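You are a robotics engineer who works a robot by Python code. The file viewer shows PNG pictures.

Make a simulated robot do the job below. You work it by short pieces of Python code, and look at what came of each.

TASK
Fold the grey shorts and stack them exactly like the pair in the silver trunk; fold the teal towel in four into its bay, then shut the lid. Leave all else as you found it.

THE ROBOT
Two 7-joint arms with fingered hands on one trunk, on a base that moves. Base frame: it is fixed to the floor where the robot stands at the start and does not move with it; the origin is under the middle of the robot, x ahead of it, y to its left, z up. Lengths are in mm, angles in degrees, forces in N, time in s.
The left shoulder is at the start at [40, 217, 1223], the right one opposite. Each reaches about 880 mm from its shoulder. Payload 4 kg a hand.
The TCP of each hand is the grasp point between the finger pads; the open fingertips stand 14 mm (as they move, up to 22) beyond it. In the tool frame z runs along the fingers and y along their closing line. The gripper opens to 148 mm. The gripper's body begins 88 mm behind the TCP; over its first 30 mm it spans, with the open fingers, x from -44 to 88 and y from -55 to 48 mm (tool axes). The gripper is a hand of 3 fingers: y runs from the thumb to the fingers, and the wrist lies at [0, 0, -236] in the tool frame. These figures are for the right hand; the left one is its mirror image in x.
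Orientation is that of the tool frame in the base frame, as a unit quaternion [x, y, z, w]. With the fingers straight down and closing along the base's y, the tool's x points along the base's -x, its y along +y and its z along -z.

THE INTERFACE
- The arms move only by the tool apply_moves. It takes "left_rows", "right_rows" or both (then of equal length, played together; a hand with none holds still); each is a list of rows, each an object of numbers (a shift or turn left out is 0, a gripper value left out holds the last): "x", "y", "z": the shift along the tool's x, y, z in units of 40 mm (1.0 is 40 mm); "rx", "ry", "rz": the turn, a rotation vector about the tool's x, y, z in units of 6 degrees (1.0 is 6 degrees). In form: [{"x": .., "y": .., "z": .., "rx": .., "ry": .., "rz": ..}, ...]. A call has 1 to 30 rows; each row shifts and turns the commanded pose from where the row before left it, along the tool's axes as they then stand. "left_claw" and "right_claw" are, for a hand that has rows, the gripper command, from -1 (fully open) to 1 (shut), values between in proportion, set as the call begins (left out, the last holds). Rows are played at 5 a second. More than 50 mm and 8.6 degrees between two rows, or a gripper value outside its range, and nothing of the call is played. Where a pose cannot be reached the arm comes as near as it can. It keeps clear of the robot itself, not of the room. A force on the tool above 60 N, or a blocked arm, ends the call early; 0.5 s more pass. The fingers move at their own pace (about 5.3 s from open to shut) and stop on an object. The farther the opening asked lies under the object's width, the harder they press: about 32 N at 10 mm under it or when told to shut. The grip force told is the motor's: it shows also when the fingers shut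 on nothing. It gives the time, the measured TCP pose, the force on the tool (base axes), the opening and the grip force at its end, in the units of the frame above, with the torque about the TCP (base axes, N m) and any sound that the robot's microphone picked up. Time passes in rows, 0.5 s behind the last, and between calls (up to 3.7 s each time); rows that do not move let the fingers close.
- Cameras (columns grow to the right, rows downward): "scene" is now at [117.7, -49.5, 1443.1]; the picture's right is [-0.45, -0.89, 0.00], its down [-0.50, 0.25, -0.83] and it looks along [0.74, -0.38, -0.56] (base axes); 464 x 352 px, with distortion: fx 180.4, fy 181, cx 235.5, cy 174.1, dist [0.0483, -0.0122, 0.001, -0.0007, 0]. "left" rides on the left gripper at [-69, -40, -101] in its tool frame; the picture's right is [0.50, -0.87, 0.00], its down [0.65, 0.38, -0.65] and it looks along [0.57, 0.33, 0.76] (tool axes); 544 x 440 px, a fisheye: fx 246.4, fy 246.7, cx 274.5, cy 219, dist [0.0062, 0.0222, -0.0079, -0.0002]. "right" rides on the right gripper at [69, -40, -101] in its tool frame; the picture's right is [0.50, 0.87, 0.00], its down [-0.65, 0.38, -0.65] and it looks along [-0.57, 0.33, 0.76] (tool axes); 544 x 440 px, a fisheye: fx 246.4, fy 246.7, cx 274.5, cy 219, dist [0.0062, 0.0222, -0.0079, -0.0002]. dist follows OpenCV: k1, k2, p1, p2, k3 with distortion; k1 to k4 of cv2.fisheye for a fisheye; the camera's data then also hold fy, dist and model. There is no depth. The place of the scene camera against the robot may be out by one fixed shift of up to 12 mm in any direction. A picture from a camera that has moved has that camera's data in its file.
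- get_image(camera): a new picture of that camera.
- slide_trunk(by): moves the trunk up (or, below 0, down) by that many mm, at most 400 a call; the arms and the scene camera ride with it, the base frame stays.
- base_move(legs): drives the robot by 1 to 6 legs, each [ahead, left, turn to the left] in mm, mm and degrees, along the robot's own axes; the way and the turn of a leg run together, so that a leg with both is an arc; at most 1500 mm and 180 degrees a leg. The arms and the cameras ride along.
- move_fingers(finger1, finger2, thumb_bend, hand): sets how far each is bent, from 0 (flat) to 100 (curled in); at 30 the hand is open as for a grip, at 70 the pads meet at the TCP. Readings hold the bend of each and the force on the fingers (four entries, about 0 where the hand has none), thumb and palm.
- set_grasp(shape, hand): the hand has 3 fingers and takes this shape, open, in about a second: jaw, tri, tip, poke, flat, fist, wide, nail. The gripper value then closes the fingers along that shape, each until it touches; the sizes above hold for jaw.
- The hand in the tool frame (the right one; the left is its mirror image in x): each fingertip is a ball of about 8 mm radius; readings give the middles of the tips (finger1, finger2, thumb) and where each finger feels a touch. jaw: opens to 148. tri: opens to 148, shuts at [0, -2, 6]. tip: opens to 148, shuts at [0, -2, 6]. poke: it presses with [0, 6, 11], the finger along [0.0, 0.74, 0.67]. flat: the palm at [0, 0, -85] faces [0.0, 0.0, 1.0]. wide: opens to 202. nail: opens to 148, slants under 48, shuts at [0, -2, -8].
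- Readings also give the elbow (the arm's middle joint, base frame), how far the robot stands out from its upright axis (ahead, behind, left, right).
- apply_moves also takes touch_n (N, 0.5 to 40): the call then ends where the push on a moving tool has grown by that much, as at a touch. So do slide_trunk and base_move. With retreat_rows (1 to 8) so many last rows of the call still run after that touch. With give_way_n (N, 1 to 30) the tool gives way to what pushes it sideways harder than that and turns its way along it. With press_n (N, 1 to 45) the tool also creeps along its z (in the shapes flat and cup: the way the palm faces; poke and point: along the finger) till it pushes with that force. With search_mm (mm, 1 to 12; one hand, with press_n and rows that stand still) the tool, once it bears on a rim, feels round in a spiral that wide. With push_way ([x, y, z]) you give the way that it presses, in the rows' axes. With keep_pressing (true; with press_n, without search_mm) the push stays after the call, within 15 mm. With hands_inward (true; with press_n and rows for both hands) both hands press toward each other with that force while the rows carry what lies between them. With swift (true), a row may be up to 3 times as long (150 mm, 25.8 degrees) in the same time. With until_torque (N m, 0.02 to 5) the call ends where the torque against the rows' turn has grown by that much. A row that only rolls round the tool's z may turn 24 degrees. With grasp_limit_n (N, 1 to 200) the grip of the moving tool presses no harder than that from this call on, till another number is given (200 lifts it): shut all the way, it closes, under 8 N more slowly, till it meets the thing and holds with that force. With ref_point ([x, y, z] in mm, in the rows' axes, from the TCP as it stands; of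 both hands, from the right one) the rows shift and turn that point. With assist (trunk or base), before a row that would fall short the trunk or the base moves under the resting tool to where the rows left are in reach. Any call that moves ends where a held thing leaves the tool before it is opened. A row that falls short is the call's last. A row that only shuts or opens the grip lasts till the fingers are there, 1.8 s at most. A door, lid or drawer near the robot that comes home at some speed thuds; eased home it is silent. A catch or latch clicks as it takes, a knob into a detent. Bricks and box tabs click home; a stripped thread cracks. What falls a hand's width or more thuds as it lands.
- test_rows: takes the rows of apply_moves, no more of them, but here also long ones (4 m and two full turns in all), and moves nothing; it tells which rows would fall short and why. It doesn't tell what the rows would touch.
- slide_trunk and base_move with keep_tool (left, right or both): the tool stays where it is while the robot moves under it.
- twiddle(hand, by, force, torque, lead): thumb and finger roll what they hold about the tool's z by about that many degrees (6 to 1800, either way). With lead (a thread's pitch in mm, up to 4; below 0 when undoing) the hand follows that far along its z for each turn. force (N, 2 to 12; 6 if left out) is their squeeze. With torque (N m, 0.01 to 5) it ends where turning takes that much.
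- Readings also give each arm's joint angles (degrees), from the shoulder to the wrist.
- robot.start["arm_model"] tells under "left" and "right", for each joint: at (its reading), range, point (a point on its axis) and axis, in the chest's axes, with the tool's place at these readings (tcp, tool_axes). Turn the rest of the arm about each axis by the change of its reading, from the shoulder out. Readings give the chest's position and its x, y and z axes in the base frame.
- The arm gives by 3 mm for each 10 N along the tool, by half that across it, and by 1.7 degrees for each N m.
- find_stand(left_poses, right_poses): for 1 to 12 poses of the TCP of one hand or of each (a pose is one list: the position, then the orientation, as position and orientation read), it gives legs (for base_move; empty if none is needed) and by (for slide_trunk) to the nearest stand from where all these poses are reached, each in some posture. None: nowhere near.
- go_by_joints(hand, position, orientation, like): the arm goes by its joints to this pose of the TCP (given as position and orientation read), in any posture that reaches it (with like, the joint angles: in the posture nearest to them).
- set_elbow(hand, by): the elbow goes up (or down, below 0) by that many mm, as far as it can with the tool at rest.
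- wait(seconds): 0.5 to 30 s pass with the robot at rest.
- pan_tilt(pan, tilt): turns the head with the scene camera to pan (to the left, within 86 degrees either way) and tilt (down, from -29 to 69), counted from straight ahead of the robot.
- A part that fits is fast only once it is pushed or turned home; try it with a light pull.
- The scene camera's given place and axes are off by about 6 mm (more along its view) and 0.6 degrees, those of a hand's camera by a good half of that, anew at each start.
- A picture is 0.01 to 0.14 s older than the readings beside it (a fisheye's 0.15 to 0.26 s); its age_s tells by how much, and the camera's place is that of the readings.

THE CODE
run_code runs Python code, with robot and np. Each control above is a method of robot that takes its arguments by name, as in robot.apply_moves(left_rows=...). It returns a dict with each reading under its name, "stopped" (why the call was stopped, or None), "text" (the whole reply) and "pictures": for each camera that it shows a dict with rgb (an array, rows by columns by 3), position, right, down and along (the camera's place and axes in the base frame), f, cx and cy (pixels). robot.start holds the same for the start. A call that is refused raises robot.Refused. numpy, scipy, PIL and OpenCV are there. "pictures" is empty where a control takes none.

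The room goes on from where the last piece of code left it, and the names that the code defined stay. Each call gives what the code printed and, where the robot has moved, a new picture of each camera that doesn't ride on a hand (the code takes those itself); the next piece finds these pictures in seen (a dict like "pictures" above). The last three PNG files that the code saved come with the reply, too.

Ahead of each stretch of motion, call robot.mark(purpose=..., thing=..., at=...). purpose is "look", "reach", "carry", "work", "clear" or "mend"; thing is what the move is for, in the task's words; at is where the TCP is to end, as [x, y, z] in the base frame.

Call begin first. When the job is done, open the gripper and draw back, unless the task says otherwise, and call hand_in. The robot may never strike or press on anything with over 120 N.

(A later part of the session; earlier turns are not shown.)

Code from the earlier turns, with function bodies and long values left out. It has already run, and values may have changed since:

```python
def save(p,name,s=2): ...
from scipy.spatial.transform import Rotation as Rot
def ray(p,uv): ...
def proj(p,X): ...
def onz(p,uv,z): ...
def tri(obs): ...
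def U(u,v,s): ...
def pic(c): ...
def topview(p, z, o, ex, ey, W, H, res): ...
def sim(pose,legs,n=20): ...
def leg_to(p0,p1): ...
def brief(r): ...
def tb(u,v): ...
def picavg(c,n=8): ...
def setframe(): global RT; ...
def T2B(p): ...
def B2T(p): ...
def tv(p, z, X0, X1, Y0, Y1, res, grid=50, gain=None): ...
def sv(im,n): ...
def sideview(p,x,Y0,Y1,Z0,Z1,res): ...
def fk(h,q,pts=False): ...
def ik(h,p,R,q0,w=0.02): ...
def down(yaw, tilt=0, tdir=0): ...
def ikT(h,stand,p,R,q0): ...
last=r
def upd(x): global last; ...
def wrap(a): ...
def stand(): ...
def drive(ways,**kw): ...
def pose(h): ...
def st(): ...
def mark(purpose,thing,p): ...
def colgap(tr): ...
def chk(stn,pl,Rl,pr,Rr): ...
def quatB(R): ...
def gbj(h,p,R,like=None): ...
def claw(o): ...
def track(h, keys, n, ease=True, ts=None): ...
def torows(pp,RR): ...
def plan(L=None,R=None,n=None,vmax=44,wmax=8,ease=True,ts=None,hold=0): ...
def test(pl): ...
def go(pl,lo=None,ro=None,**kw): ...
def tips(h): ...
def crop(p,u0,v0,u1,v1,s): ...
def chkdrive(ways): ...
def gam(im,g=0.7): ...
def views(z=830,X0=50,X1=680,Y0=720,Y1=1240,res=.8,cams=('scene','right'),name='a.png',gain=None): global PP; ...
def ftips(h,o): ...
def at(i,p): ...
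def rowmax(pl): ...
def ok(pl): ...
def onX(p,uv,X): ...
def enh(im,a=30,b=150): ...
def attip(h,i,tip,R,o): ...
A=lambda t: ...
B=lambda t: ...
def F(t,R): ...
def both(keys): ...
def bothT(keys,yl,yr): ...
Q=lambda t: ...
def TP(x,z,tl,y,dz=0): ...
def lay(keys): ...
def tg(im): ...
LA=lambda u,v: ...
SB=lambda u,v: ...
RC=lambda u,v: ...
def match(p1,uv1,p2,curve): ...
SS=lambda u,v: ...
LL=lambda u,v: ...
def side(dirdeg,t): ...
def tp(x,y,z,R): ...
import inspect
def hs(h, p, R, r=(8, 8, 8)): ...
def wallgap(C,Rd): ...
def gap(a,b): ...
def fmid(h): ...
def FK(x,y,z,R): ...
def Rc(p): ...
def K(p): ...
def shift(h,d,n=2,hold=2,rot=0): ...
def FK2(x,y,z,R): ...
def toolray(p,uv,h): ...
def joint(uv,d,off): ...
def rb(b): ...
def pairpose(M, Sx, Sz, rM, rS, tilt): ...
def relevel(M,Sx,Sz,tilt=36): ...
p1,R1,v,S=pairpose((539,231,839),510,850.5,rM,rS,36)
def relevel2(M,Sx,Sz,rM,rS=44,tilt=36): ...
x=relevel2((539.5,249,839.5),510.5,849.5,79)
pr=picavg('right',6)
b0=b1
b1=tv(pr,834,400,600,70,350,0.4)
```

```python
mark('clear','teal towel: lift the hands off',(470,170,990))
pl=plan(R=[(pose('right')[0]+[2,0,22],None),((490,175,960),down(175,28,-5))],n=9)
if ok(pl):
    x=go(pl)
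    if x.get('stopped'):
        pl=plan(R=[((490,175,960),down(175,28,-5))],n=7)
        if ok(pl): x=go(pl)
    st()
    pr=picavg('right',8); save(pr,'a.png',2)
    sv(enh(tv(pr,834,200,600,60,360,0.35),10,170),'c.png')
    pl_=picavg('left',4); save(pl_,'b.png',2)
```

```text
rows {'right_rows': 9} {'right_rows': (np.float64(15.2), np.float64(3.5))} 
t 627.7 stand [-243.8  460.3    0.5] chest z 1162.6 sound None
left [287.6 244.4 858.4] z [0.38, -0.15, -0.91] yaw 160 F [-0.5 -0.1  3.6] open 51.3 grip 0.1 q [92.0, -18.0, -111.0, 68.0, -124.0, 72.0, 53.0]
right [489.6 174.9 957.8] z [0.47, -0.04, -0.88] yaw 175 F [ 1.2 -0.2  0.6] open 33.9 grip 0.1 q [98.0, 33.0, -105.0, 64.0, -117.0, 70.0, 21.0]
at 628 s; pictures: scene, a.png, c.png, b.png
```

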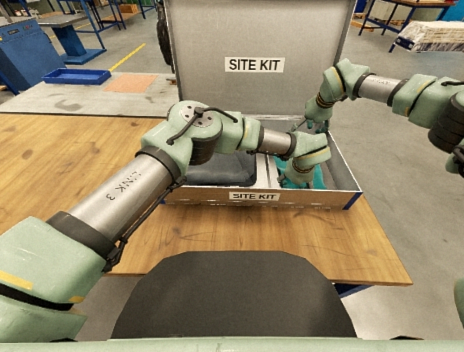

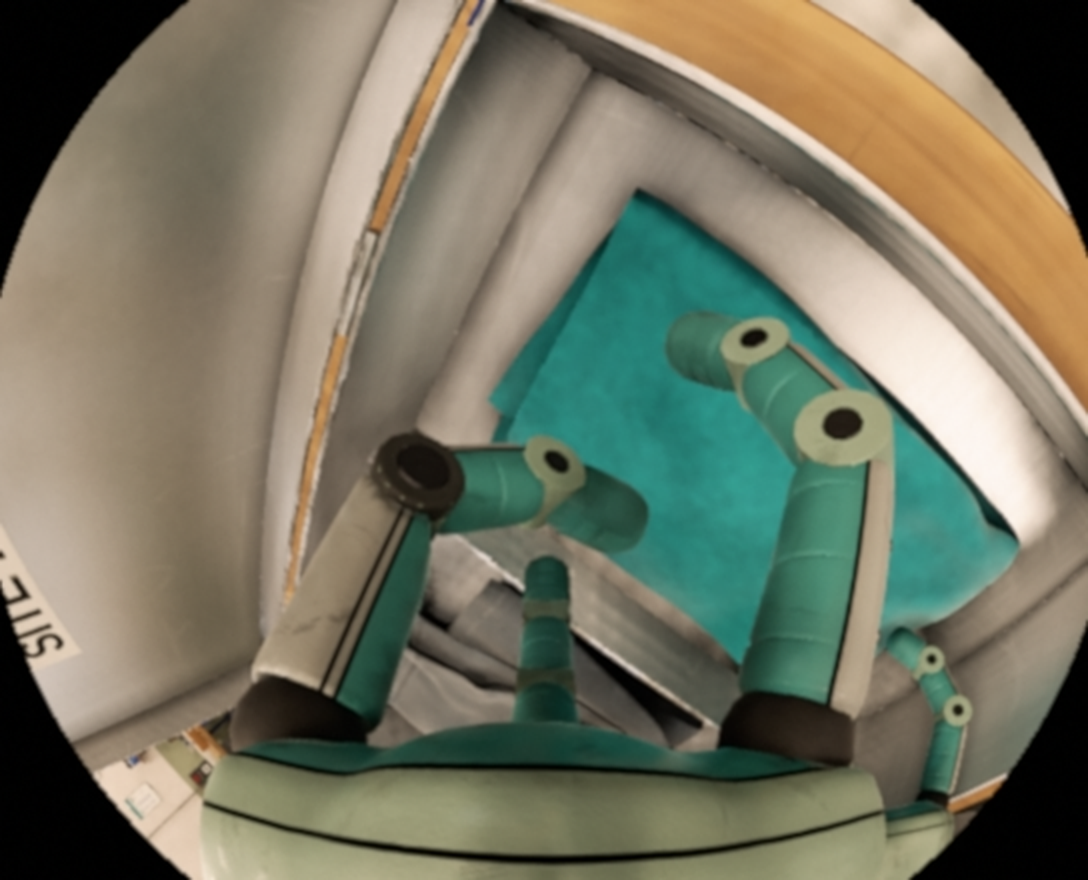

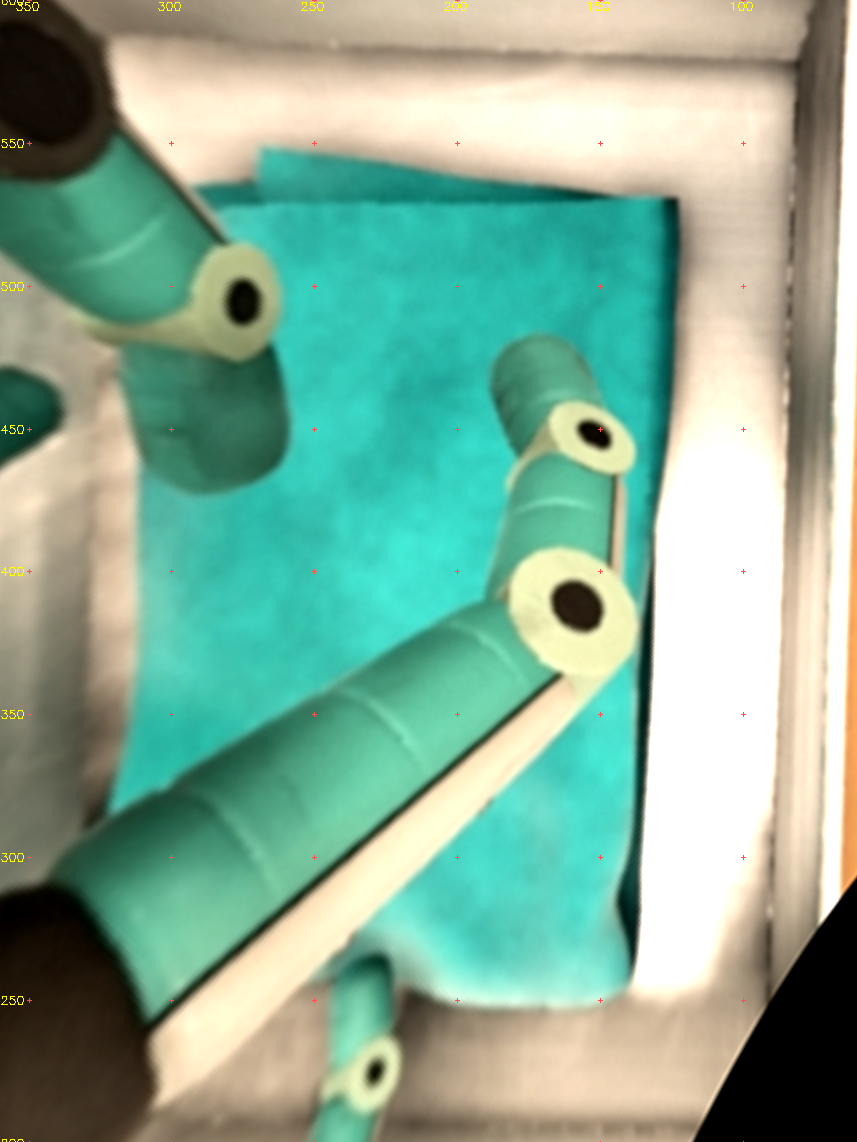

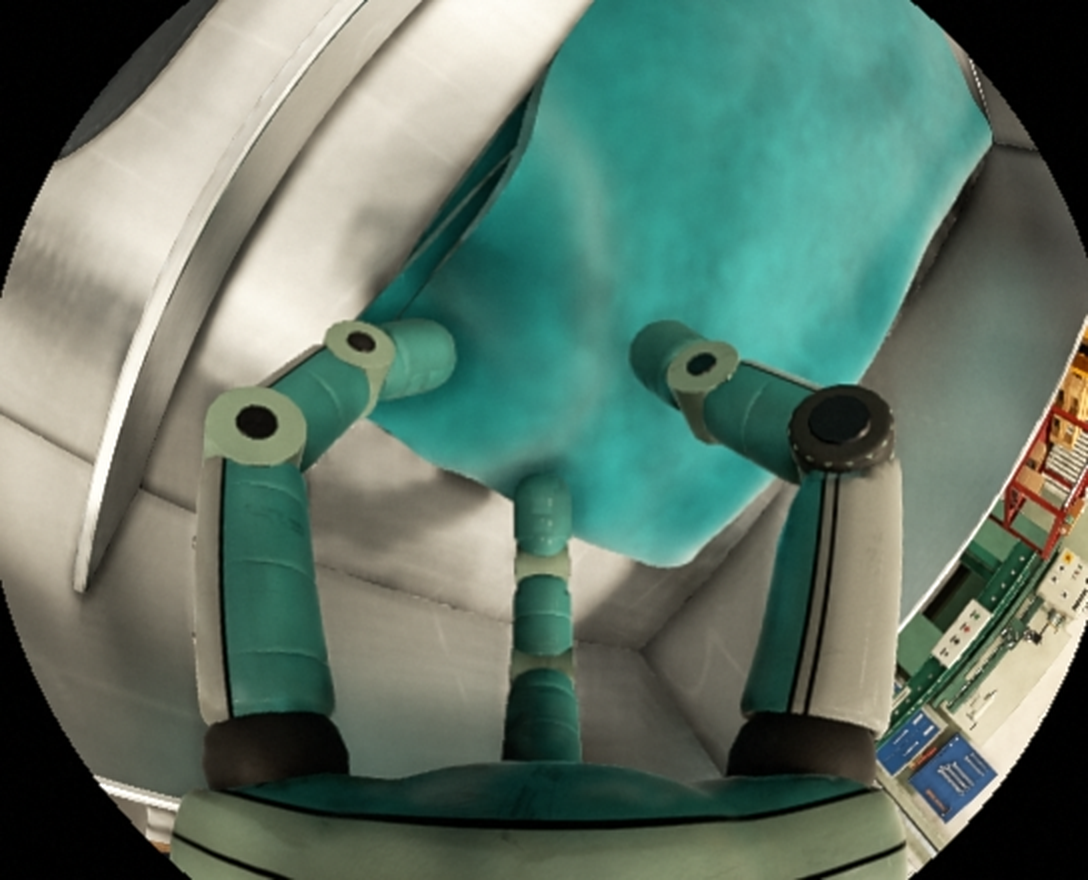

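```python
mark('clear','teal towel: let go, left hand clear of the lid',(150,830,1060))
p,R=pose('left')
pl=plan(L=[(p+[0,4,30],None),((283,285,950),down(162,22,-22)),((240,520,1040),down(172,15,-10)),((150,830,1060),down(180,8,0))],n=22)
if ok(pl):
    x=go(pl)
    if x.get('stopped'): print('stopped early')
    st()
    ps=picavg('scene',10); save(ps,'a.png',2)
    pr=picavg('right',4); save(pr,'b.png',2)
    sv(enh(tv(ps,838,200,600,60,720,0.6),10,200),'c.png')
```

```text
rows {'left_rows': 22} {'left_rows': (np.float64(41.8), np.float64(1.9))} 
t 633.7 stand [-243.8  460.3    0.5] chest z 1162.5 sound None
left [ 149.8  831.4 1055.8] z [0.14, -0.01, -0.99] yaw 180 F [ 0.6 -0.3 -0.9] open 51.9 grip 0.0 q [135.0, 71.0, -118.0, 121.0, -112.0, 109.0, 12.0]
right [490.4 176.5 958.1] z [0.47, -0.04, -0.88] yaw 175 F [ 1.  -0.6  0.7] open 33.3 grip 0.0 q [98.0, 33.0, -105.0, 63.0, -117.0, 70.0, 21.0]
at 634 s; pictures: scene, a.png, b.png, c.png
```

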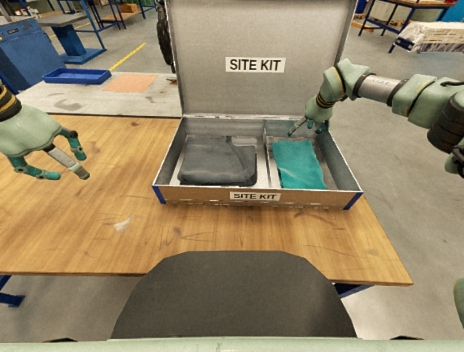

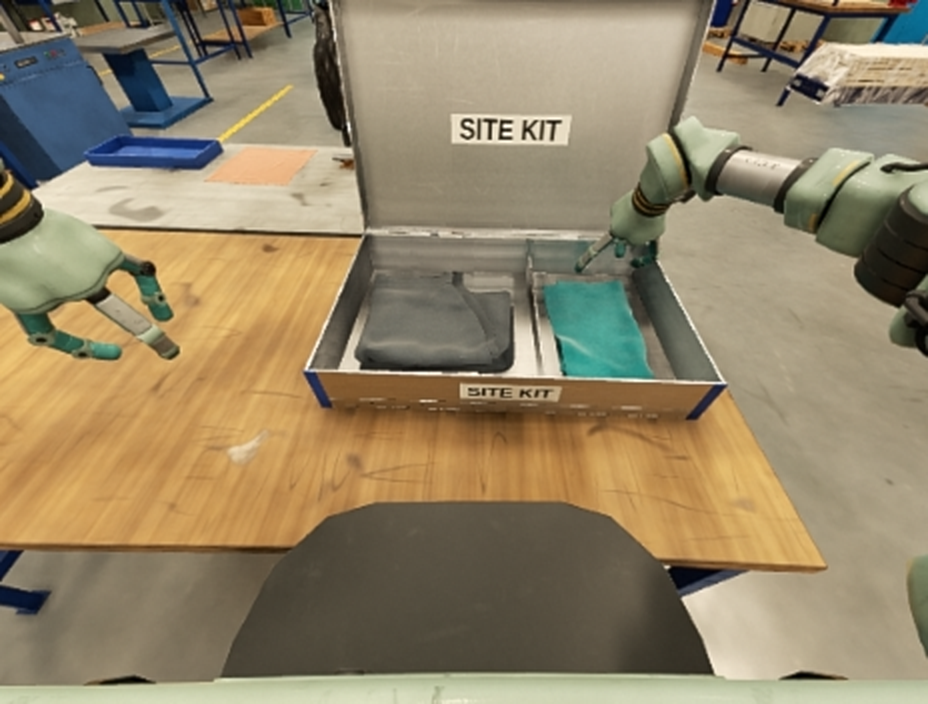

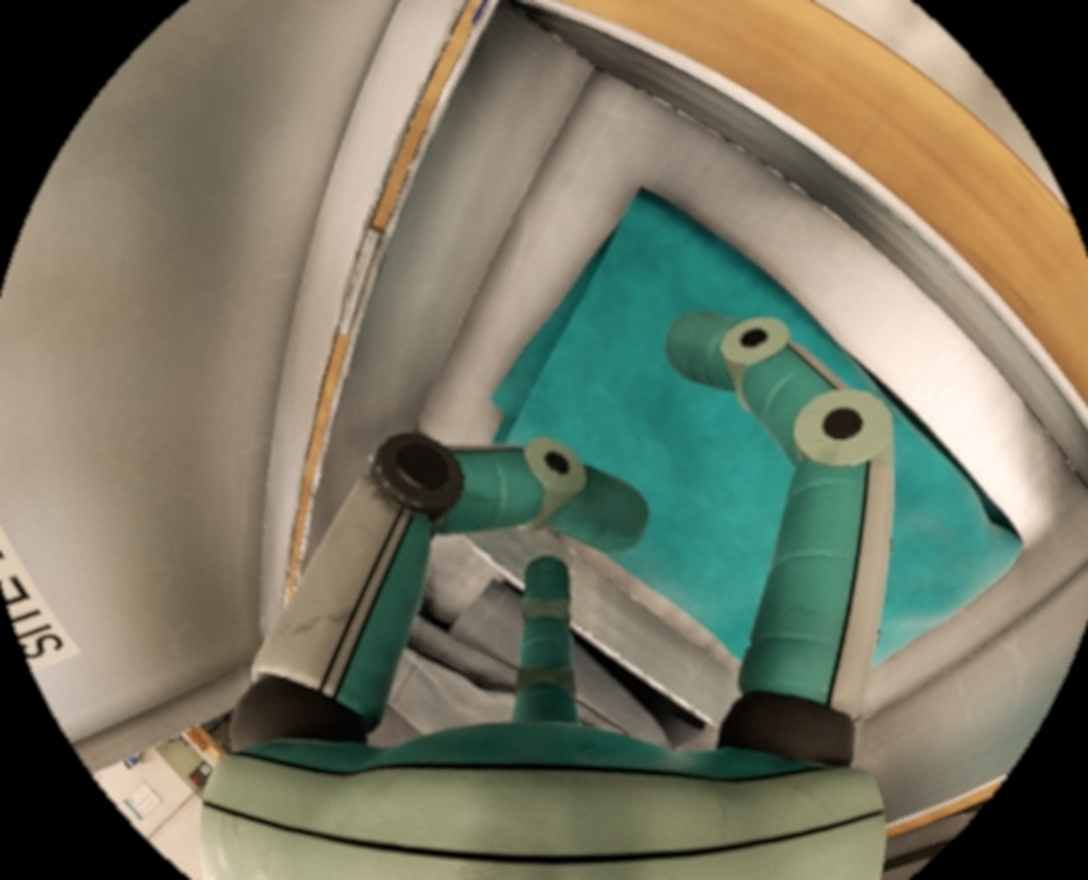

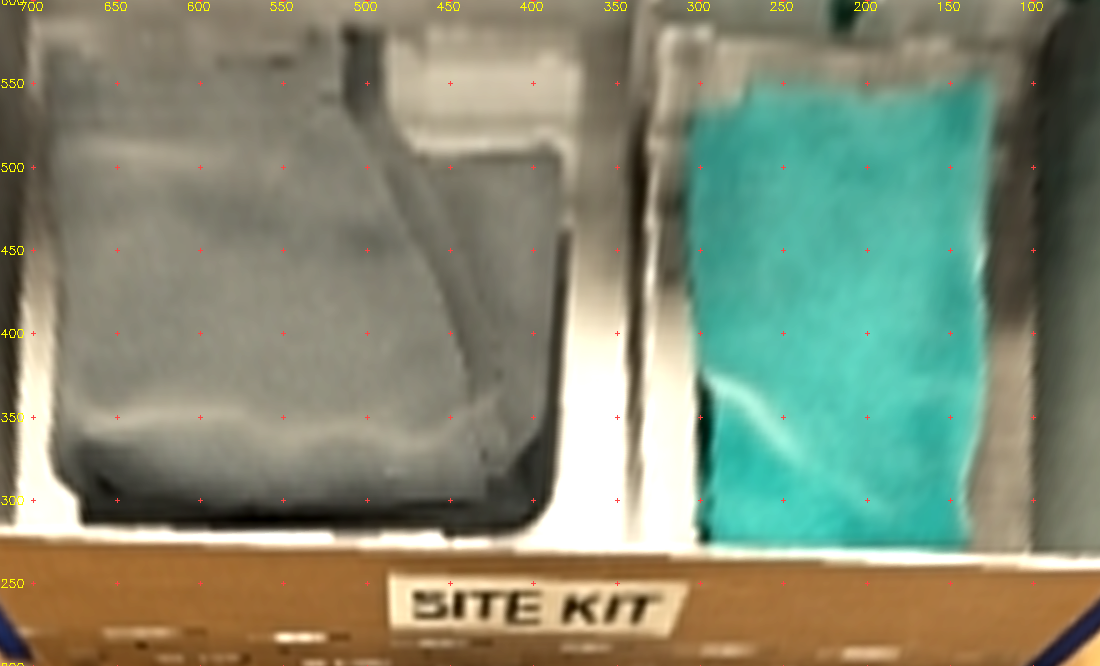

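```python
mark('look','lid of the trunk and its handle',pose('right')[0])
x=upd(robot.pan_tilt(pan=0,tilt=25))
pA_=picavg('scene',12); save(pA_,'a.png',2)
mark('reach','lid of the trunk',pose('right')[0]+[0,0,160])
x=upd(robot.slide_trunk(by=160)); st()
pB_=picavg('scene',12); save(pB_,'b.png',2)
pr=picavg('right',4); save(pr,'c.png',2)
```

```text
t 637.6 stand [-243.8  460.3    0.5] chest z 1323.2 sound None
left [ 150.1  831.9 1215.5] z [0.14, -0.0, -0.99] yaw 180 F [ 0.7 -0.1 -0.4] open 51.9 grip 0.1 q [137.0, 71.0, -120.0, 122.0, -111.0, 108.0, 13.0]
right [ 490.8  177.6 1117.7] z [0.47, -0.04, -0.88] yaw 175 F [ 0.7 -0.3  1. ] open 33.9 grip 0.0 q [98.0, 32.0, -106.0, 63.0, -116.0, 70.0, 21.0]
at 638 s; pictures: scene, a.png, b.png, c.png
```

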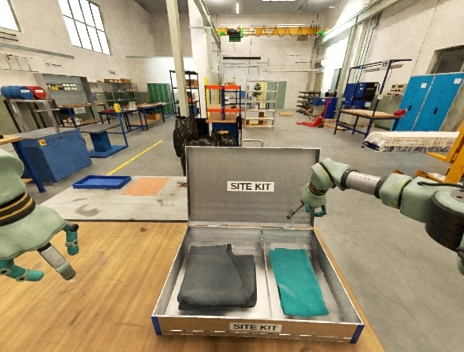

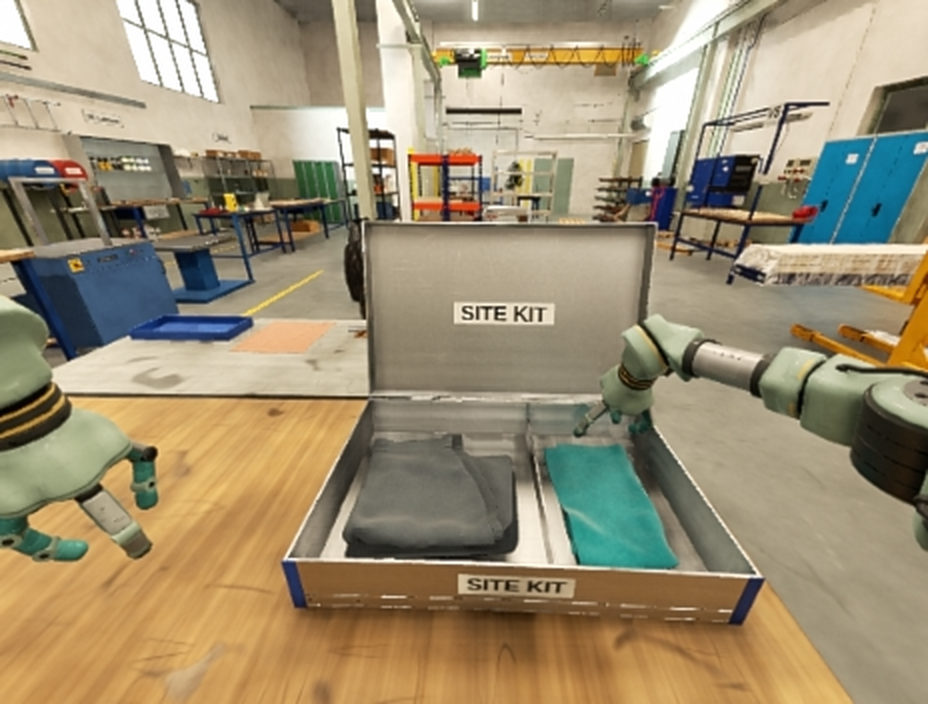

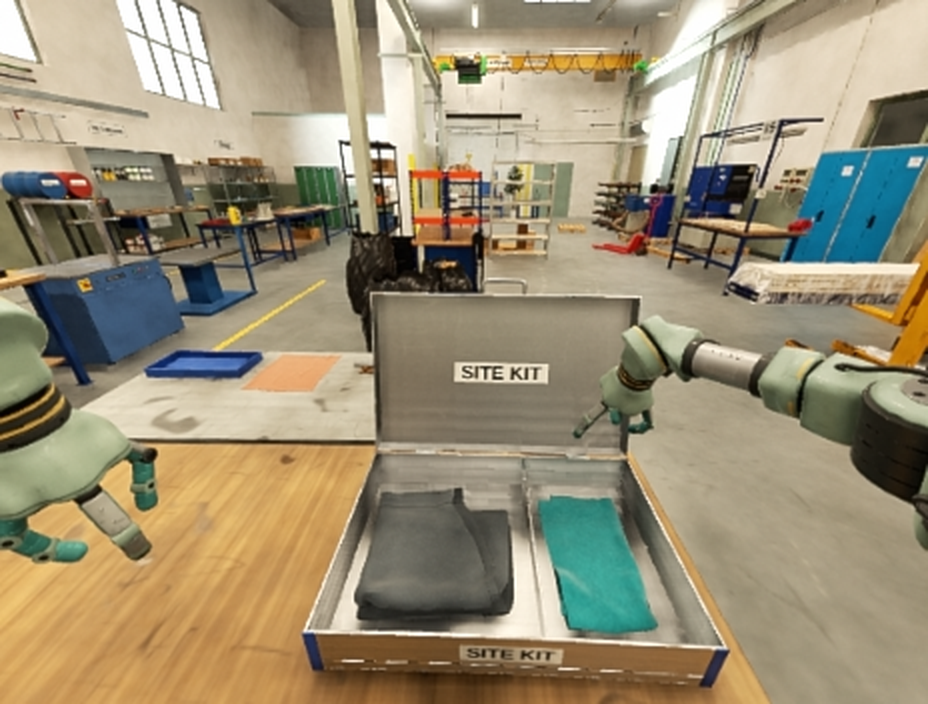

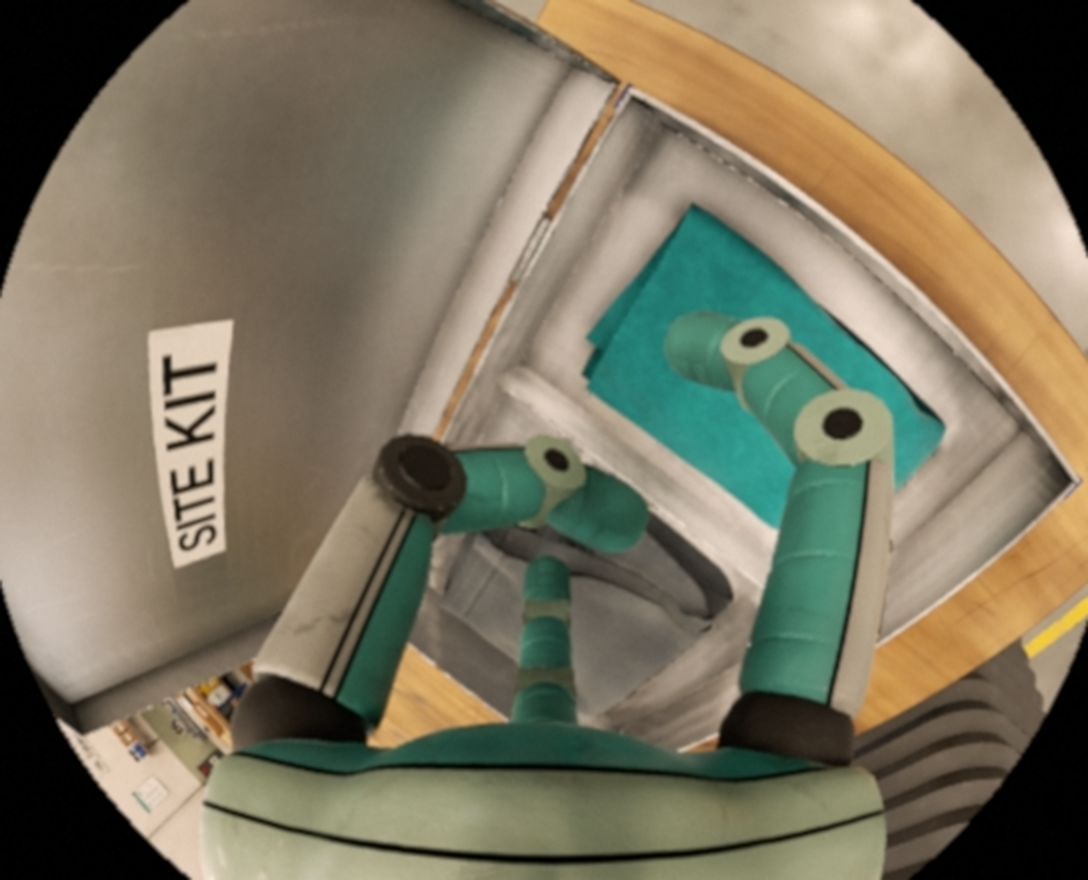

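```python
pB_=picavg('scene',24)
sv(np.vstack([crop(pA_,225,92,285,122,16),crop(pB_,225,128,285,158,16)]),'a.png')
sv(np.vstack([np.hstack([crop(pA_,172,100,202,125,16),crop(pA_,312,100,342,125,16)]),np.hstack([crop(pB_,175,136,205,161,16),crop(pB_,305,136,335,161,16)])]),'b.png')
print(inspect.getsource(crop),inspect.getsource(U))
print(B2T(pA_['position']),B2T(pB_['position']))
sv(np.vstack([enh(tv(pr,836,230,570,100,340,0.4),10,170)]),'c.png')
```

```text
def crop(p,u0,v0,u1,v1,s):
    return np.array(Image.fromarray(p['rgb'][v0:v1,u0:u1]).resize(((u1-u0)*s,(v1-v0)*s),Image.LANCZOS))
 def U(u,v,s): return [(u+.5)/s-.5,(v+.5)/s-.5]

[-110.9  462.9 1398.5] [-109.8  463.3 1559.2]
at 638 s; pictures: a.png, b.png, c.png
```

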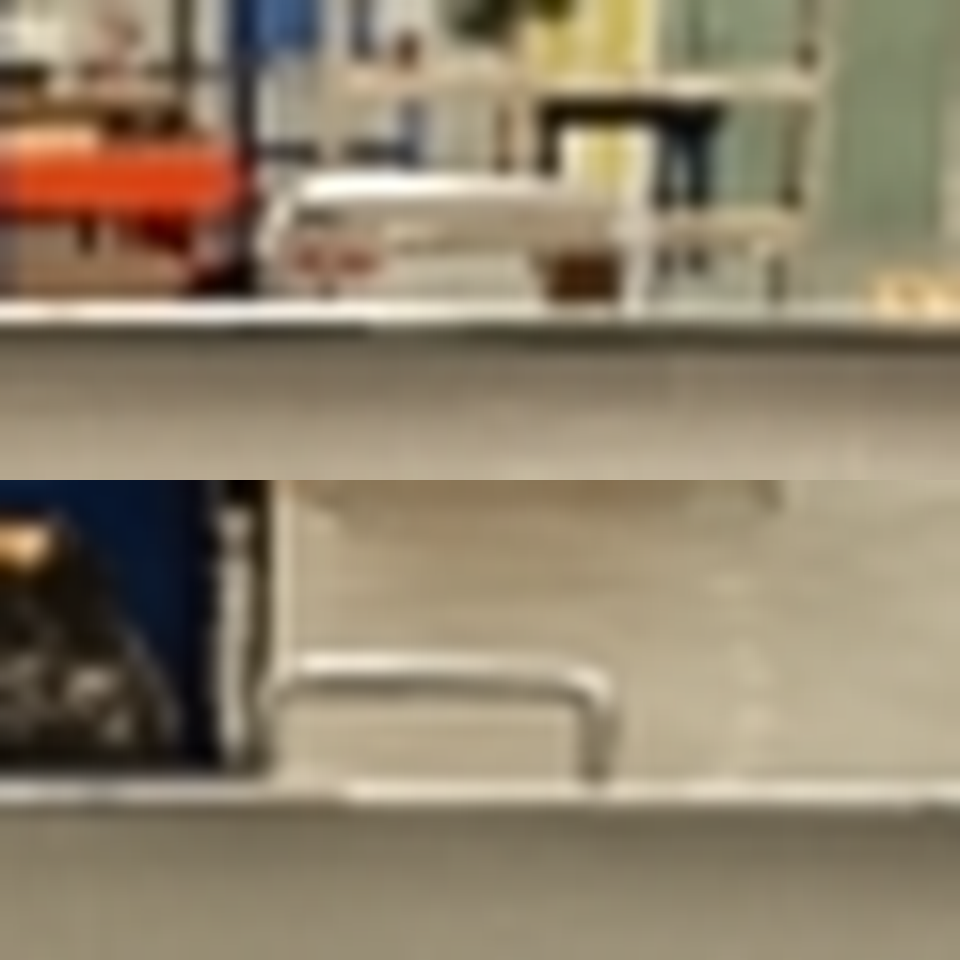

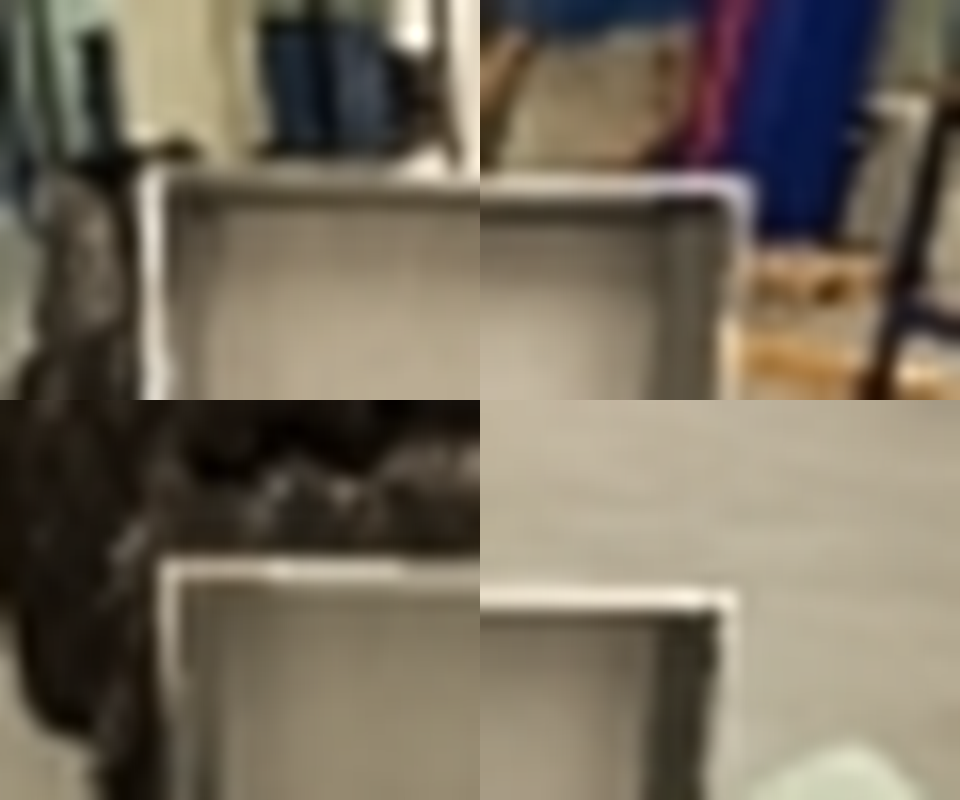

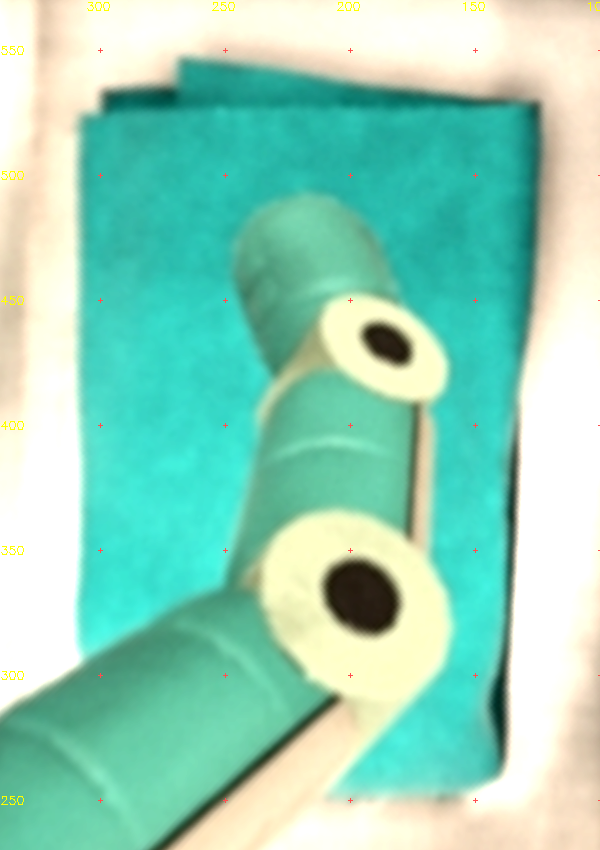

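```python
def C16(u0,v0,u,v): return [u0+(u+.5)/16-.5,v0+(v+.5)/16-.5]
pts=dict(
 TL=[(pA_,C16(172,100,142,168)),(pB_,C16(175,136,160,562-400))],
 TR=[(pA_,C16(312,100,752-480,178)),(pB_,C16(305,136,738-480,594-400))],
 HL=[(pA_,C16(225,92,272,250)),(pB_,C16(225,128,275,720-480))],
 HR=[(pA_,C16(225,92,634,255)),(pB_,C16(225,128,600,730-480))],
 HM=[(pA_,C16(225,92,450,192)),(pB_,C16(225,128,437,672-480))],
 TLin=[(pA_,C16(172,100,208,215)),(pB_,C16(175,136,222,600-400))],
)
for k,o in pts.items():
    P,e=tri(o); print(k,B2T(P).round(1),e)
P,e=tri(pts['TL']+[(pr,(77/2,733/2))]); print('TL3',B2T(P),e)
P,e=tri([(pB_,(628/2,456/2)),(pr,(629/2,88/2))]); print('BR',B2T(P),e)
P,e=tri([(pB_,(729/2,649/2)),(pr,(1078/2,484/2)),(pA_,(764/2,577/2))]); print('FR',B2T(P),e)
print('hinge',B2T(onz(pr,(530/2,252/2),925)),B2T(onz(pr,(529/2,250/2),922)))
sv(crop(pr,220,20,340,180,7),'a.png')
```

```text
TL [ 733.8  714.2 1308.4] [1.0, 1.0]
TR [ 707.2   76.1 1308.4] [0.1, 0.1]
HL [ 752.1  441.7 1320.1] [1.5, 1.5]
HR [ 744.5  342.6 1319.3] [0.4, 0.4]
HM [ 751.9  392.8 1335. ] [1.3, 1.3]
TLin [ 735.9  697.9 1296.1] [0.7, 0.7]
TL3 [ 726.3  712.2 1309.5] [1.2, 1.4, 1.0]
BR [580.   83.5 943. ] [4.7, 4.7]
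FR [199.   90.8 931.9] [1.0, 0.8, 0.5]
hinge [591.3 202.4 925. ] [593.7 202.5 922. ]
at 638 s; pictures: a.png
```

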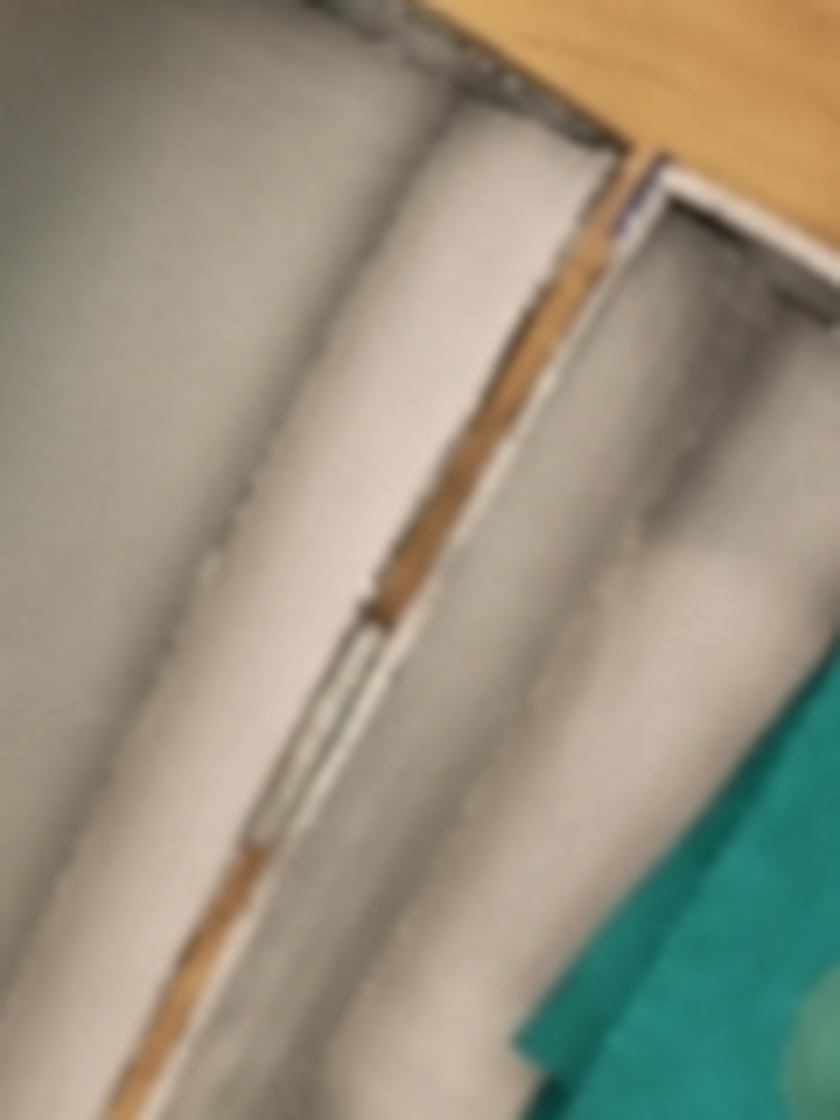

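```python
TA=np.radians(-1.8); ex=np.array([np.cos(TA),np.sin(TA),0]); ey=np.array([-np.sin(TA),np.cos(TA),0]); ez=np.array([0,0,1.])
HG=np.array([599,397.5,926.]); LB=(435.5,22.7)
def lidf(phi):
    a=np.radians(phi); return -ex*np.cos(a)+ez*np.sin(a), ex*np.sin(a)+ez*np.cos(a)   # radial, outward normal
def bar(phi,LB_=None):
    r,n=lidf(phi); L=LB if LB_ is None else LB_; return HG+r*L[0]+n*L[1]
print(bar(107.3),bar(0))
gb=np.array([0,-4.3,-2.])
def hpose(phi,tilt,az):
    R=down(180+az,tilt,az); return bar(phi)-R@gb,R
def lidgap(C,Rd,phi):
    r,n=lidf(phi); D=C-HG; u=D@r; v=D@n; w=D@ey
    du=np.maximum(np.maximum(-u,u-400),0); dv=np.maximum(np.maximum(-v,v-45),0); dw=np.maximum(np.abs(w)-316,0)
    return (np.sqrt(du**2+dv**2+dw**2)-Rd).min()
sched=[(107.3,68),(95,66),(80,60),(65,53),(50,45),(35,38),(20,32),(8,29),(0,28)]
for stn in [(-280,480,-50,1330),(-266,520,-60,1330),(-266,570,-60,1330),(-243,600,-70,1330),(-243,650,-70,1330)]:
    X,Y,th,Z=stn; Rs=Rot.from_euler('z',th,degrees=True).as_matrix(); q=np.array([100,20,-100,50,-110,50,20.]); print(stn,round(colgap(np.array([stn[:3]]))))
    for phi,t in sched:
        p,R=hpose(phi,t,-8); q,e=ikT('left',stn,p,R,q)[:2]
        J=np.array([Rs@j+[X,Y,Z] for j in fk('left',q,True)[2]]); w=Rs.T@(p-236*R[:,2]-[X,Y,0])
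        print('  ',phi,t,q.round(),round(e,1),'elbow',J[3].round(),'lidgap',round(lidgap(np.array([J[3],(J[3]+J[5])/2]),np.array([75,55]),phi)),'wrist rel',w.round())
```

```text
[ 750.1  392.8 1335. ] [163.7 411.2 948.7]
(-280, 480, -50, 1330) 22
   107.3 68 [ 101.   39. -103.   11. -116.   37.   16.] 1.7 elbow [ 261.  500. 1380.] lidgap 282 wrist rel [ 567.  587. 1419.]
   95 66 [ 115.   60. -109.   68. -153.   66.   44.] 0.0 elbow [ 265.  641. 1409.] lidgap 247 wrist rel [ 508.  521. 1449.]
   80 60 [ 126.   67. -114.   96. -159.   92.   44.] 0.0 elbow [ 252.  692. 1422.] lidgap 215 wrist rel [ 441.  444. 1472.]
   65 53 [ 133.   68. -117.  117. -160.  112.   48.] 0.0 elbow [ 244.  710. 1430.] lidgap 167 wrist rel [ 378.  372. 1468.]
   50 45 [ 132.   67. -117.  133. -157.  123.   59.] 0.0 elbow [ 246.  701. 1433.] lidgap 146 wrist rel [ 328.  312. 1437.]
   35 38 [ 123.   61. -117.  142. -151.  122.   77.] 9.6 elbow [ 258.  658. 1427.] lidgap 165 wrist rel [ 290.  265. 1376.]
   20 32 [ 111.   51. -125.  142. -149.  111.   98.] 23.4 elbow [ 270.  586. 1403.] lidgap 197 wrist rel [ 266.  236. 1292.]
   8 29 [ 100.   42. -138.  142. -162.  102.  119.] 18.6 elbow [ 269.  523. 1360.] lidgap 206 wrist rel [ 256.  223. 1212.]
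   0 28 [  97.   36. -145.  138. -162.   93.  131.] 9.8 elbow [ 260.  485. 1343.] lidgap 231 wrist rel [ 253.  220. 1153.]
(-266, 520, -60, 1330) 24
   107.3 68 [ 109.   61. -108.   43. -144.   49.   40.] 0.0 elbow [ 303.  585. 1387.] lidgap 263 wrist rel [ 484.  644. 1419.]
   95 66 [ 121.   72. -111.   77. -161.   76.   42.] 0.0 elbow [ 297.  661. 1393.] lidgap 230 wrist rel [ 438.  570. 1449.]
   80 60 [ 148.   74. -135.  102. -162.   98.   45.] 0.0 elbow [ 281.  700. 1422.] lidgap 202 wrist rel [ 384.  481. 1472.]
   65 53 [ 156.   73. -139.  122. -162.  118.   49.] 0.0 elbow [ 275.  709. 1434.] lidgap 144 wrist rel [ 336.  400. 1468.]
   50 45 [ 151.   70. -136.  138. -156.  127.   63.] 0.0 elbow [ 277.  690. 1446.] lidgap 139 wrist rel [ 296.  332. 1437.]
   35 38 [ 138.   61. -135.  142. -142.  117.   86.] 17.4 elbow [ 282.  629. 1462.] lidgap 196 wrist rel [ 267.  280. 1376.]
   20 32 [ 123.   47. -142.  142. -138.   99.  114.] 29.8 elbow [ 279.  526. 1452.] lidgap 220 wrist rel [ 248.  246. 1292.]
   8 29 [ 104.   40. -145.  142. -155.   98.  133.] 24.4 elbow [ 276.  457. 1379.] lidgap 213 wrist rel [ 241.  232. 1212.]
   0 28 [  95.   38. -145.  140. -162.   97.  137.] 10.2 elbow [ 275.  446. 1334.] lidgap 225 wrist rel [ 239.  228. 1153.]
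(-266, 570, -60, 1330) 24
   107.3 68 [ 106.   52. -111.   31. -136.   46.   39.] 0.0 elbow [ 295.  574. 1390.] lidgap 268 wrist rel [ 527.  619. 1419.]
   95 66 [ 121.   64. -117.   71. -158.   73.   49.] 0.0 elbow [ 298.  665. 1415.] lidgap 233 wrist rel [ 481.  545. 1449.]
   80 60 [ 135.   68. -125.   97. -162.   99.   48.] 0.0 elbow [ 289.  704. 1433.] lidgap 200 wrist rel [ 428.  456. 1472.]
   65 53 [ 141.   67. -128.  116. -161.  117.   53.] 0.0 elbow [ 283.  710. 1449.] lidgap 149 wrist rel [ 379.  375. 1468.]
   50 45 [ 137.   63. -125.  131. -156.  126.   66.] 0.0 elbow [ 284.  687. 1455.] lidgap 144 wrist rel [ 340.  307. 1437.]
   35 38 [ 123.   58. -120.  142. -153.  127.   86.] 1.4 elbow [ 291.  633. 1437.] lidgap 170 wrist rel [ 310.  255. 1376.]
   20 32 [ 107.   49. -121.  142. -153.  119.  105.] 11.4 elbow [ 292.  561. 1392.] lidgap 189 wrist rel [ 292.  221. 1292.]
   8 29 [  99.   40. -135.  142. -162.  107.  127.] 3.9 elbow [ 278.  507. 1357.] lidgap 206 wrist rel [ 284.  207. 1212.]
   0 28 [  96.   32. -145.  136. -162.   95.  140.] 3.1 elbow [ 258.  464. 1340.] lidgap 226 wrist rel [ 282.  203. 1153.]
(-243, 600, -70, 1330) 24
   107.3 68 [ 112.   71. -107.   53. -157.   61.   43.] 0.0 elbow [ 338.  624. 1379.] lidgap 246 wrist rel [ 432.  669. 1419.]
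   95 66 [ 148.   74. -143.   82. -162.   81.   50.] 0.0 elbow [ 329.  682. 1416.] lidgap 219 wrist rel [ 400.  588. 1449.]
   80 60 [ 159.   74. -145.  101. -162.  107.   43.] 7.3 elbow [ 323.  699. 1431.] lidgap 168 wrist rel [ 362.  492. 1472.]
   65 53 [ 161.   72. -145.  120. -162.  126.   49.] 6.4 elbow [ 318.  697. 1448.] lidgap 125 wrist rel [ 329.  403. 1468.]
   50 45 [ 153.   68. -140.  137. -158.  134.   67.] 0.0 elbow [ 317.  669. 1458.] lidgap 133 wrist rel [ 302.  329. 1437.]
   35 38 [ 135.   60. -132.  142. -145.  126.   93.] 11.9 elbow [ 315.  596. 1460.] lidgap 189 wrist rel [ 281.  273. 1376.]
   20 32 [ 116.   49. -134.  142. -142.  111.  118.] 20.5 elbow [ 301.  504. 1426.] lidgap 204 wrist rel [ 269.  236. 1292.]
   8 29 [ 102.   40. -141.  142. -155.  103.  138.] 12.9 elbow [ 281.  444. 1371.] lidgap 211 wrist rel [ 264.  221. 1212.]
   0 28 [  94.   36. -145.  139. -162.   99.  146.] 3.9 elbow [ 270.  424. 1330.] lidgap 220 wrist rel [ 263.  217. 1153.]
(-243, 650, -70, 1330) 24
   107.3 68 [ 111.   61. -113.   42. -150.   56.   46.] 0.0 elbow [ 329.  617. 1391.] lidgap 252 wrist rel [ 479.  652. 1419.]
   95 66 [ 131.   69. -128.   75. -162.   81.   51.] 0.0 elbow [ 331.  683. 1418.] lidgap 219 wrist rel [ 447.  571. 1449.]
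   80 60 [ 149.   67. -143.   98. -162.  103.   53.] 0.0 elbow [ 320.  710. 1453.] lidgap 182 wrist rel [ 409.  475. 1472.]
   65 53 [ 153.   64. -144.  116. -158.  118.   60.] 0.0 elbow [ 311.  705. 1477.] lidgap 153 wrist rel [ 376.  386. 1468.]
   50 45 [ 145.   60. -137.  129. -151.  125.   75.] 0.0 elbow [ 307.  672. 1483.] lidgap 160 wrist rel [ 349.  312. 1437.]
   35 38 [ 129.   55. -128.  139. -148.  124.   96.] 0.0 elbow [ 308.  610. 1460.] lidgap 189 wrist rel [ 328.  256. 1376.]
   20 32 [ 109.   49. -124.  142. -153.  120.  114.] 0.2 elbow [ 303.  543. 1398.] lidgap 191 wrist rel [ 316.  219. 1292.]
   8 29 [  94.   44. -125.  138. -162.  116.  123.] 0.0 elbow [ 293.  510. 1332.] lidgap 193 wrist rel [ 311.  204. 1212.]
   0 28 [  91.   38. -136.  133. -162.  103.  137.] 0.0 elbow [ 272.  478. 1315.] lidgap 211 wrist rel [ 310.  200. 1153.]
at 638 s; pictures: none, as the robot has not moved
```

```python
sched=[(107.3,68,-15),(95,64,-15),(80,56,-15),(65,48,-15),(50,40,-15),(35,32,-15),(20,26,-15),(8,24,-15),(0,24,-15)]
for stn in [(-266,620,-60,1330),(-266,660,-60,1330),(-243,700,-70,1330),(-243,740,-70,1330),(-213,790,-80,1330)]:
    X,Y,th,Z=stn; Rs=Rot.from_euler('z',th,degrees=True).as_matrix(); q=np.array([100,20,-100,50,-110,50,20.]); print(stn,round(colgap(np.array([stn[:3]]))))
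    for phi,t,az in sched:
        p,R=hpose(phi,t,az); q,e=ikT('left',stn,p,R,q)[:2]
        J=np.array([Rs@j+[X,Y,Z] for j in fk('left',q,True)[2]]); w=Rs.T@(p-236*R[:,2]-[X,Y,0])
        print('  ',phi,t,q.round(),round(e,1),'elbow',J[3].round(),'lidgap',round(lidgap(np.array([J[3],(J[3]+J[5])/2]),np.array([75,55]),phi)),'wrist rel',w.round())
```

```text
(-266, 620, -60, 1330) 24
   107.3 68 [ 101.   42. -105.   11. -115.   36.   17.] 3.0 elbow [ 277.  561. 1379.] lidgap 273 wrist rel [ 550.  612. 1419.]
   95 64 [ 118.   59. -114.   64. -148.   66.   43.] 0.0 elbow [ 297.  684. 1417.] lidgap 232 wrist rel [ 507.  539. 1457.]
   80 56 [ 130.   63. -119.   89. -152.   91.   44.] 0.0 elbow [ 290.  722. 1440.] lidgap 202 wrist rel [ 458.  454. 1486.]
   65 48 [ 135.   63. -122.  108. -151.  108.   50.] 0.0 elbow [ 285.  730. 1455.] lidgap 153 wrist rel [ 414.  374. 1484.]
   50 40 [ 132.   60. -120.  123. -147.  116.   62.] 0.0 elbow [ 285.  711. 1457.] lidgap 145 wrist rel [ 378.  306. 1451.]
   35 32 [ 121.   56. -116.  133. -144.  116.   80.] 0.0 elbow [ 291.  669. 1435.] lidgap 168 wrist rel [ 354.  255. 1391.]
   20 26 [ 104.   51. -115.  138. -150.  112.   96.] 0.0 elbow [ 295.  618. 1381.] lidgap 187 wrist rel [ 338.  221. 1305.]
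   8 24 [  91.   46. -118.  136. -160.  108.  106.] 0.0 elbow [ 290.  586. 1321.] lidgap 192 wrist rel [ 330.  204. 1221.]
   0 24 [  91.   39. -132.  131. -162.   95.  121.] 0.0 elbow [ 274.  545. 1315.] lidgap 214 wrist rel [ 326.  198. 1161.]
(-266, 660, -60, 1330) 24
   107.3 68 [ 100.   39. -109.   11. -116.   34.   24.] 15.2 elbow [ 270.  583. 1375.] lidgap 281 wrist rel [ 585.  592. 1419.]
   95 64 [ 118.   52. -120.   56. -142.   61.   46.] 0.0 elbow [ 289.  680. 1431.] lidgap 239 wrist rel [ 542.  519. 1457.]
   80 56 [ 131.   55. -127.   83. -146.   84.   50.] 0.0 elbow [ 281.  723. 1466.] lidgap 213 wrist rel [ 493.  434. 1486.]
   65 48 [ 137.   55. -129.  102. -144.   99.   57.] 0.0 elbow [ 273.  732. 1486.] lidgap 184 wrist rel [ 449.  354. 1484.]
   50 40 [ 134.   52. -126.  116. -140.  107.   69.] 0.0 elbow [ 272.  713. 1487.] lidgap 178 wrist rel [ 413.  286. 1451.]
   35 32 [ 124.   49. -122.  126. -138.  107.   85.] 0.0 elbow [ 277.  672. 1462.] lidgap 196 wrist rel [ 388.  235. 1391.]
   20 26 [ 108.   44. -120.  130. -143.  103.  100.] 0.0 elbow [ 281.  622. 1406.] lidgap 201 wrist rel [ 373.  201. 1305.]
   8 24 [  96.   40. -122.  128. -152.  100.  109.] 0.0 elbow [ 275.  589. 1344.] lidgap 204 wrist rel [ 364.  184. 1221.]
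   0 24 [  87.   37. -124.  124. -159.   97.  114.] 0.0 elbow [ 268.  575. 1300.] lidgap 207 wrist rel [ 360.  178. 1161.]
(-243, 700, -70, 1330) 24
   107.3 68 [ 107.   54. -112.   29. -135.   45.   37.] 0.0 elbow [ 316.  622. 1389.] lidgap 255 wrist rel [ 503.  649. 1419.]
   95 64 [ 123.   65. -118.   67. -155.   74.   45.] 0.0 elbow [ 329.  702. 1415.] lidgap 217 wrist rel [ 473.  570. 1457.]
   80 56 [ 134.   66. -123.   90. -158.   99.   44.] 0.0 elbow [ 325.  728. 1437.] lidgap 170 wrist rel [ 440.  477. 1486.]
   65 48 [ 139.   64. -125.  107. -155.  116.   50.] 0.0 elbow [ 319.  725. 1455.] lidgap 131 wrist rel [ 410.  391. 1484.]
   50 40 [ 133.   61. -122.  120. -150.  123.   64.] 0.0 elbow [ 316.  698. 1457.] lidgap 133 wrist rel [ 387.  318. 1451.]
   35 32 [ 120.   56. -116.  129. -146.  121.   82.] 0.0 elbow [ 315.  651. 1432.] lidgap 165 wrist rel [ 371.  264. 1391.]
   20 26 [ 103.   51. -113.  133. -149.  116.   98.] 0.0 elbow [ 311.  602. 1376.] lidgap 183 wrist rel [ 362.  228. 1305.]
   8 24 [  90.   47. -115.  130. -157.  110.  108.] 0.0 elbow [ 300.  574. 1317.] lidgap 189 wrist rel [ 356.  209. 1221.]
   0 24 [  83.   44. -119.  125. -162.  105.  114.] 0.0 elbow [ 289.  559. 1282.] lidgap 197 wrist rel [ 354.  202. 1161.]
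(-243, 740, -70, 1330) 24
   107.3 68 [ 102.   44. -115.   11. -118.   38.   30.] 8.0 elbow [ 290.  600. 1377.] lidgap 269 wrist rel [ 541.  635. 1419.]
   95 64 [ 123.   57. -127.   58. -146.   67.   50.] 0.0 elbow [ 316.  698. 1435.] lidgap 227 wrist rel [ 511.  556. 1457.]
   80 56 [ 136.   58. -133.   83. -148.   90.   52.] 0.0 elbow [ 310.  730. 1469.] lidgap 199 wrist rel [ 477.  464. 1486.]
   65 48 [ 140.   55. -134.  100. -145.  104.   59.] 0.0 elbow [ 301.  730. 1490.] lidgap 170 wrist rel [ 448.  377. 1484.]
   50 40 [ 136.   52. -130.  113. -140.  110.   72.] 0.0 elbow [ 296.  704. 1490.] lidgap 171 wrist rel [ 424.  304. 1451.]
   35 32 [ 124.   49. -124.  121. -137.  109.   87.] 0.0 elbow [ 295.  660. 1462.] lidgap 195 wrist rel [ 409.  250. 1391.]
   20 26 [ 109.   45. -121.  125. -141.  104.  102.] 0.0 elbow [ 291.  612. 1406.] lidgap 200 wrist rel [ 400.  214. 1305.]
   8 24 [  96.   41. -122.  122. -148.  100.  112.] 0.0 elbow [ 281.  581. 1346.] lidgap 205 wrist rel [ 394.  195. 1221.]
   0 24 [  88.   38. -123.  118. -154.   96.  116.] 0.0 elbow [ 271.  567. 1303.] lidgap 208 wrist rel [ 391.  189. 1161.]
(-213, 790, -80, 1330) 24
   107.3 68 [ 110.   60. -114.   32. -144.   51.   43.] 0.0 elbow [ 341.  649. 1390.] lidgap 244 wrist rel [ 466.  681. 1419.]
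   95 64 [ 126.   68. -120.   66. -160.   81.   45.] 0.0 elbow [ 357.  714. 1411.] lidgap 203 wrist rel [ 450.  598. 1457.]
   80 56 [ 138.   68. -128.   88. -162.  105.   45.] 0.0 elbow [ 353.  730. 1438.] lidgap 146 wrist rel [ 434.  501. 1486.]
   65 48 [ 140.   64. -129.  103. -158.  121.   51.] 0.0 elbow [ 344.  720. 1458.] lidgap 119 wrist rel [ 419.  411. 1484.]
   50 40 [ 133.   60. -124.  115. -152.  127.   65.] 0.0 elbow [ 336.  687. 1458.] lidgap 128 wrist rel [ 409.  335. 1451.]
   35 32 [ 119.   56. -116.  122. -147.  125.   82.] 0.0 elbow [ 328.  641. 1428.] lidgap 162 wrist rel [ 403.  279. 1391.]
   20 26 [ 102.   52. -111.  124. -148.  117.   98.] 0.0 elbow [ 316.  598. 1371.] lidgap 180 wrist rel [ 400.  242. 1305.]
   8 24 [  89.   48. -111.  122. -153.  111.  107.] 0.0 elbow [ 302.  574. 1314.] lidgap 187 wrist rel [ 398.  223. 1221.]
   0 24 [  81.   45. -112.  117. -158.  106.  112.] 0.0 elbow [ 290.  566. 1274.] lidgap 192 wrist rel [ 397.  215. 1161.]
at 638 s; pictures: none, as the robot has not moved
```

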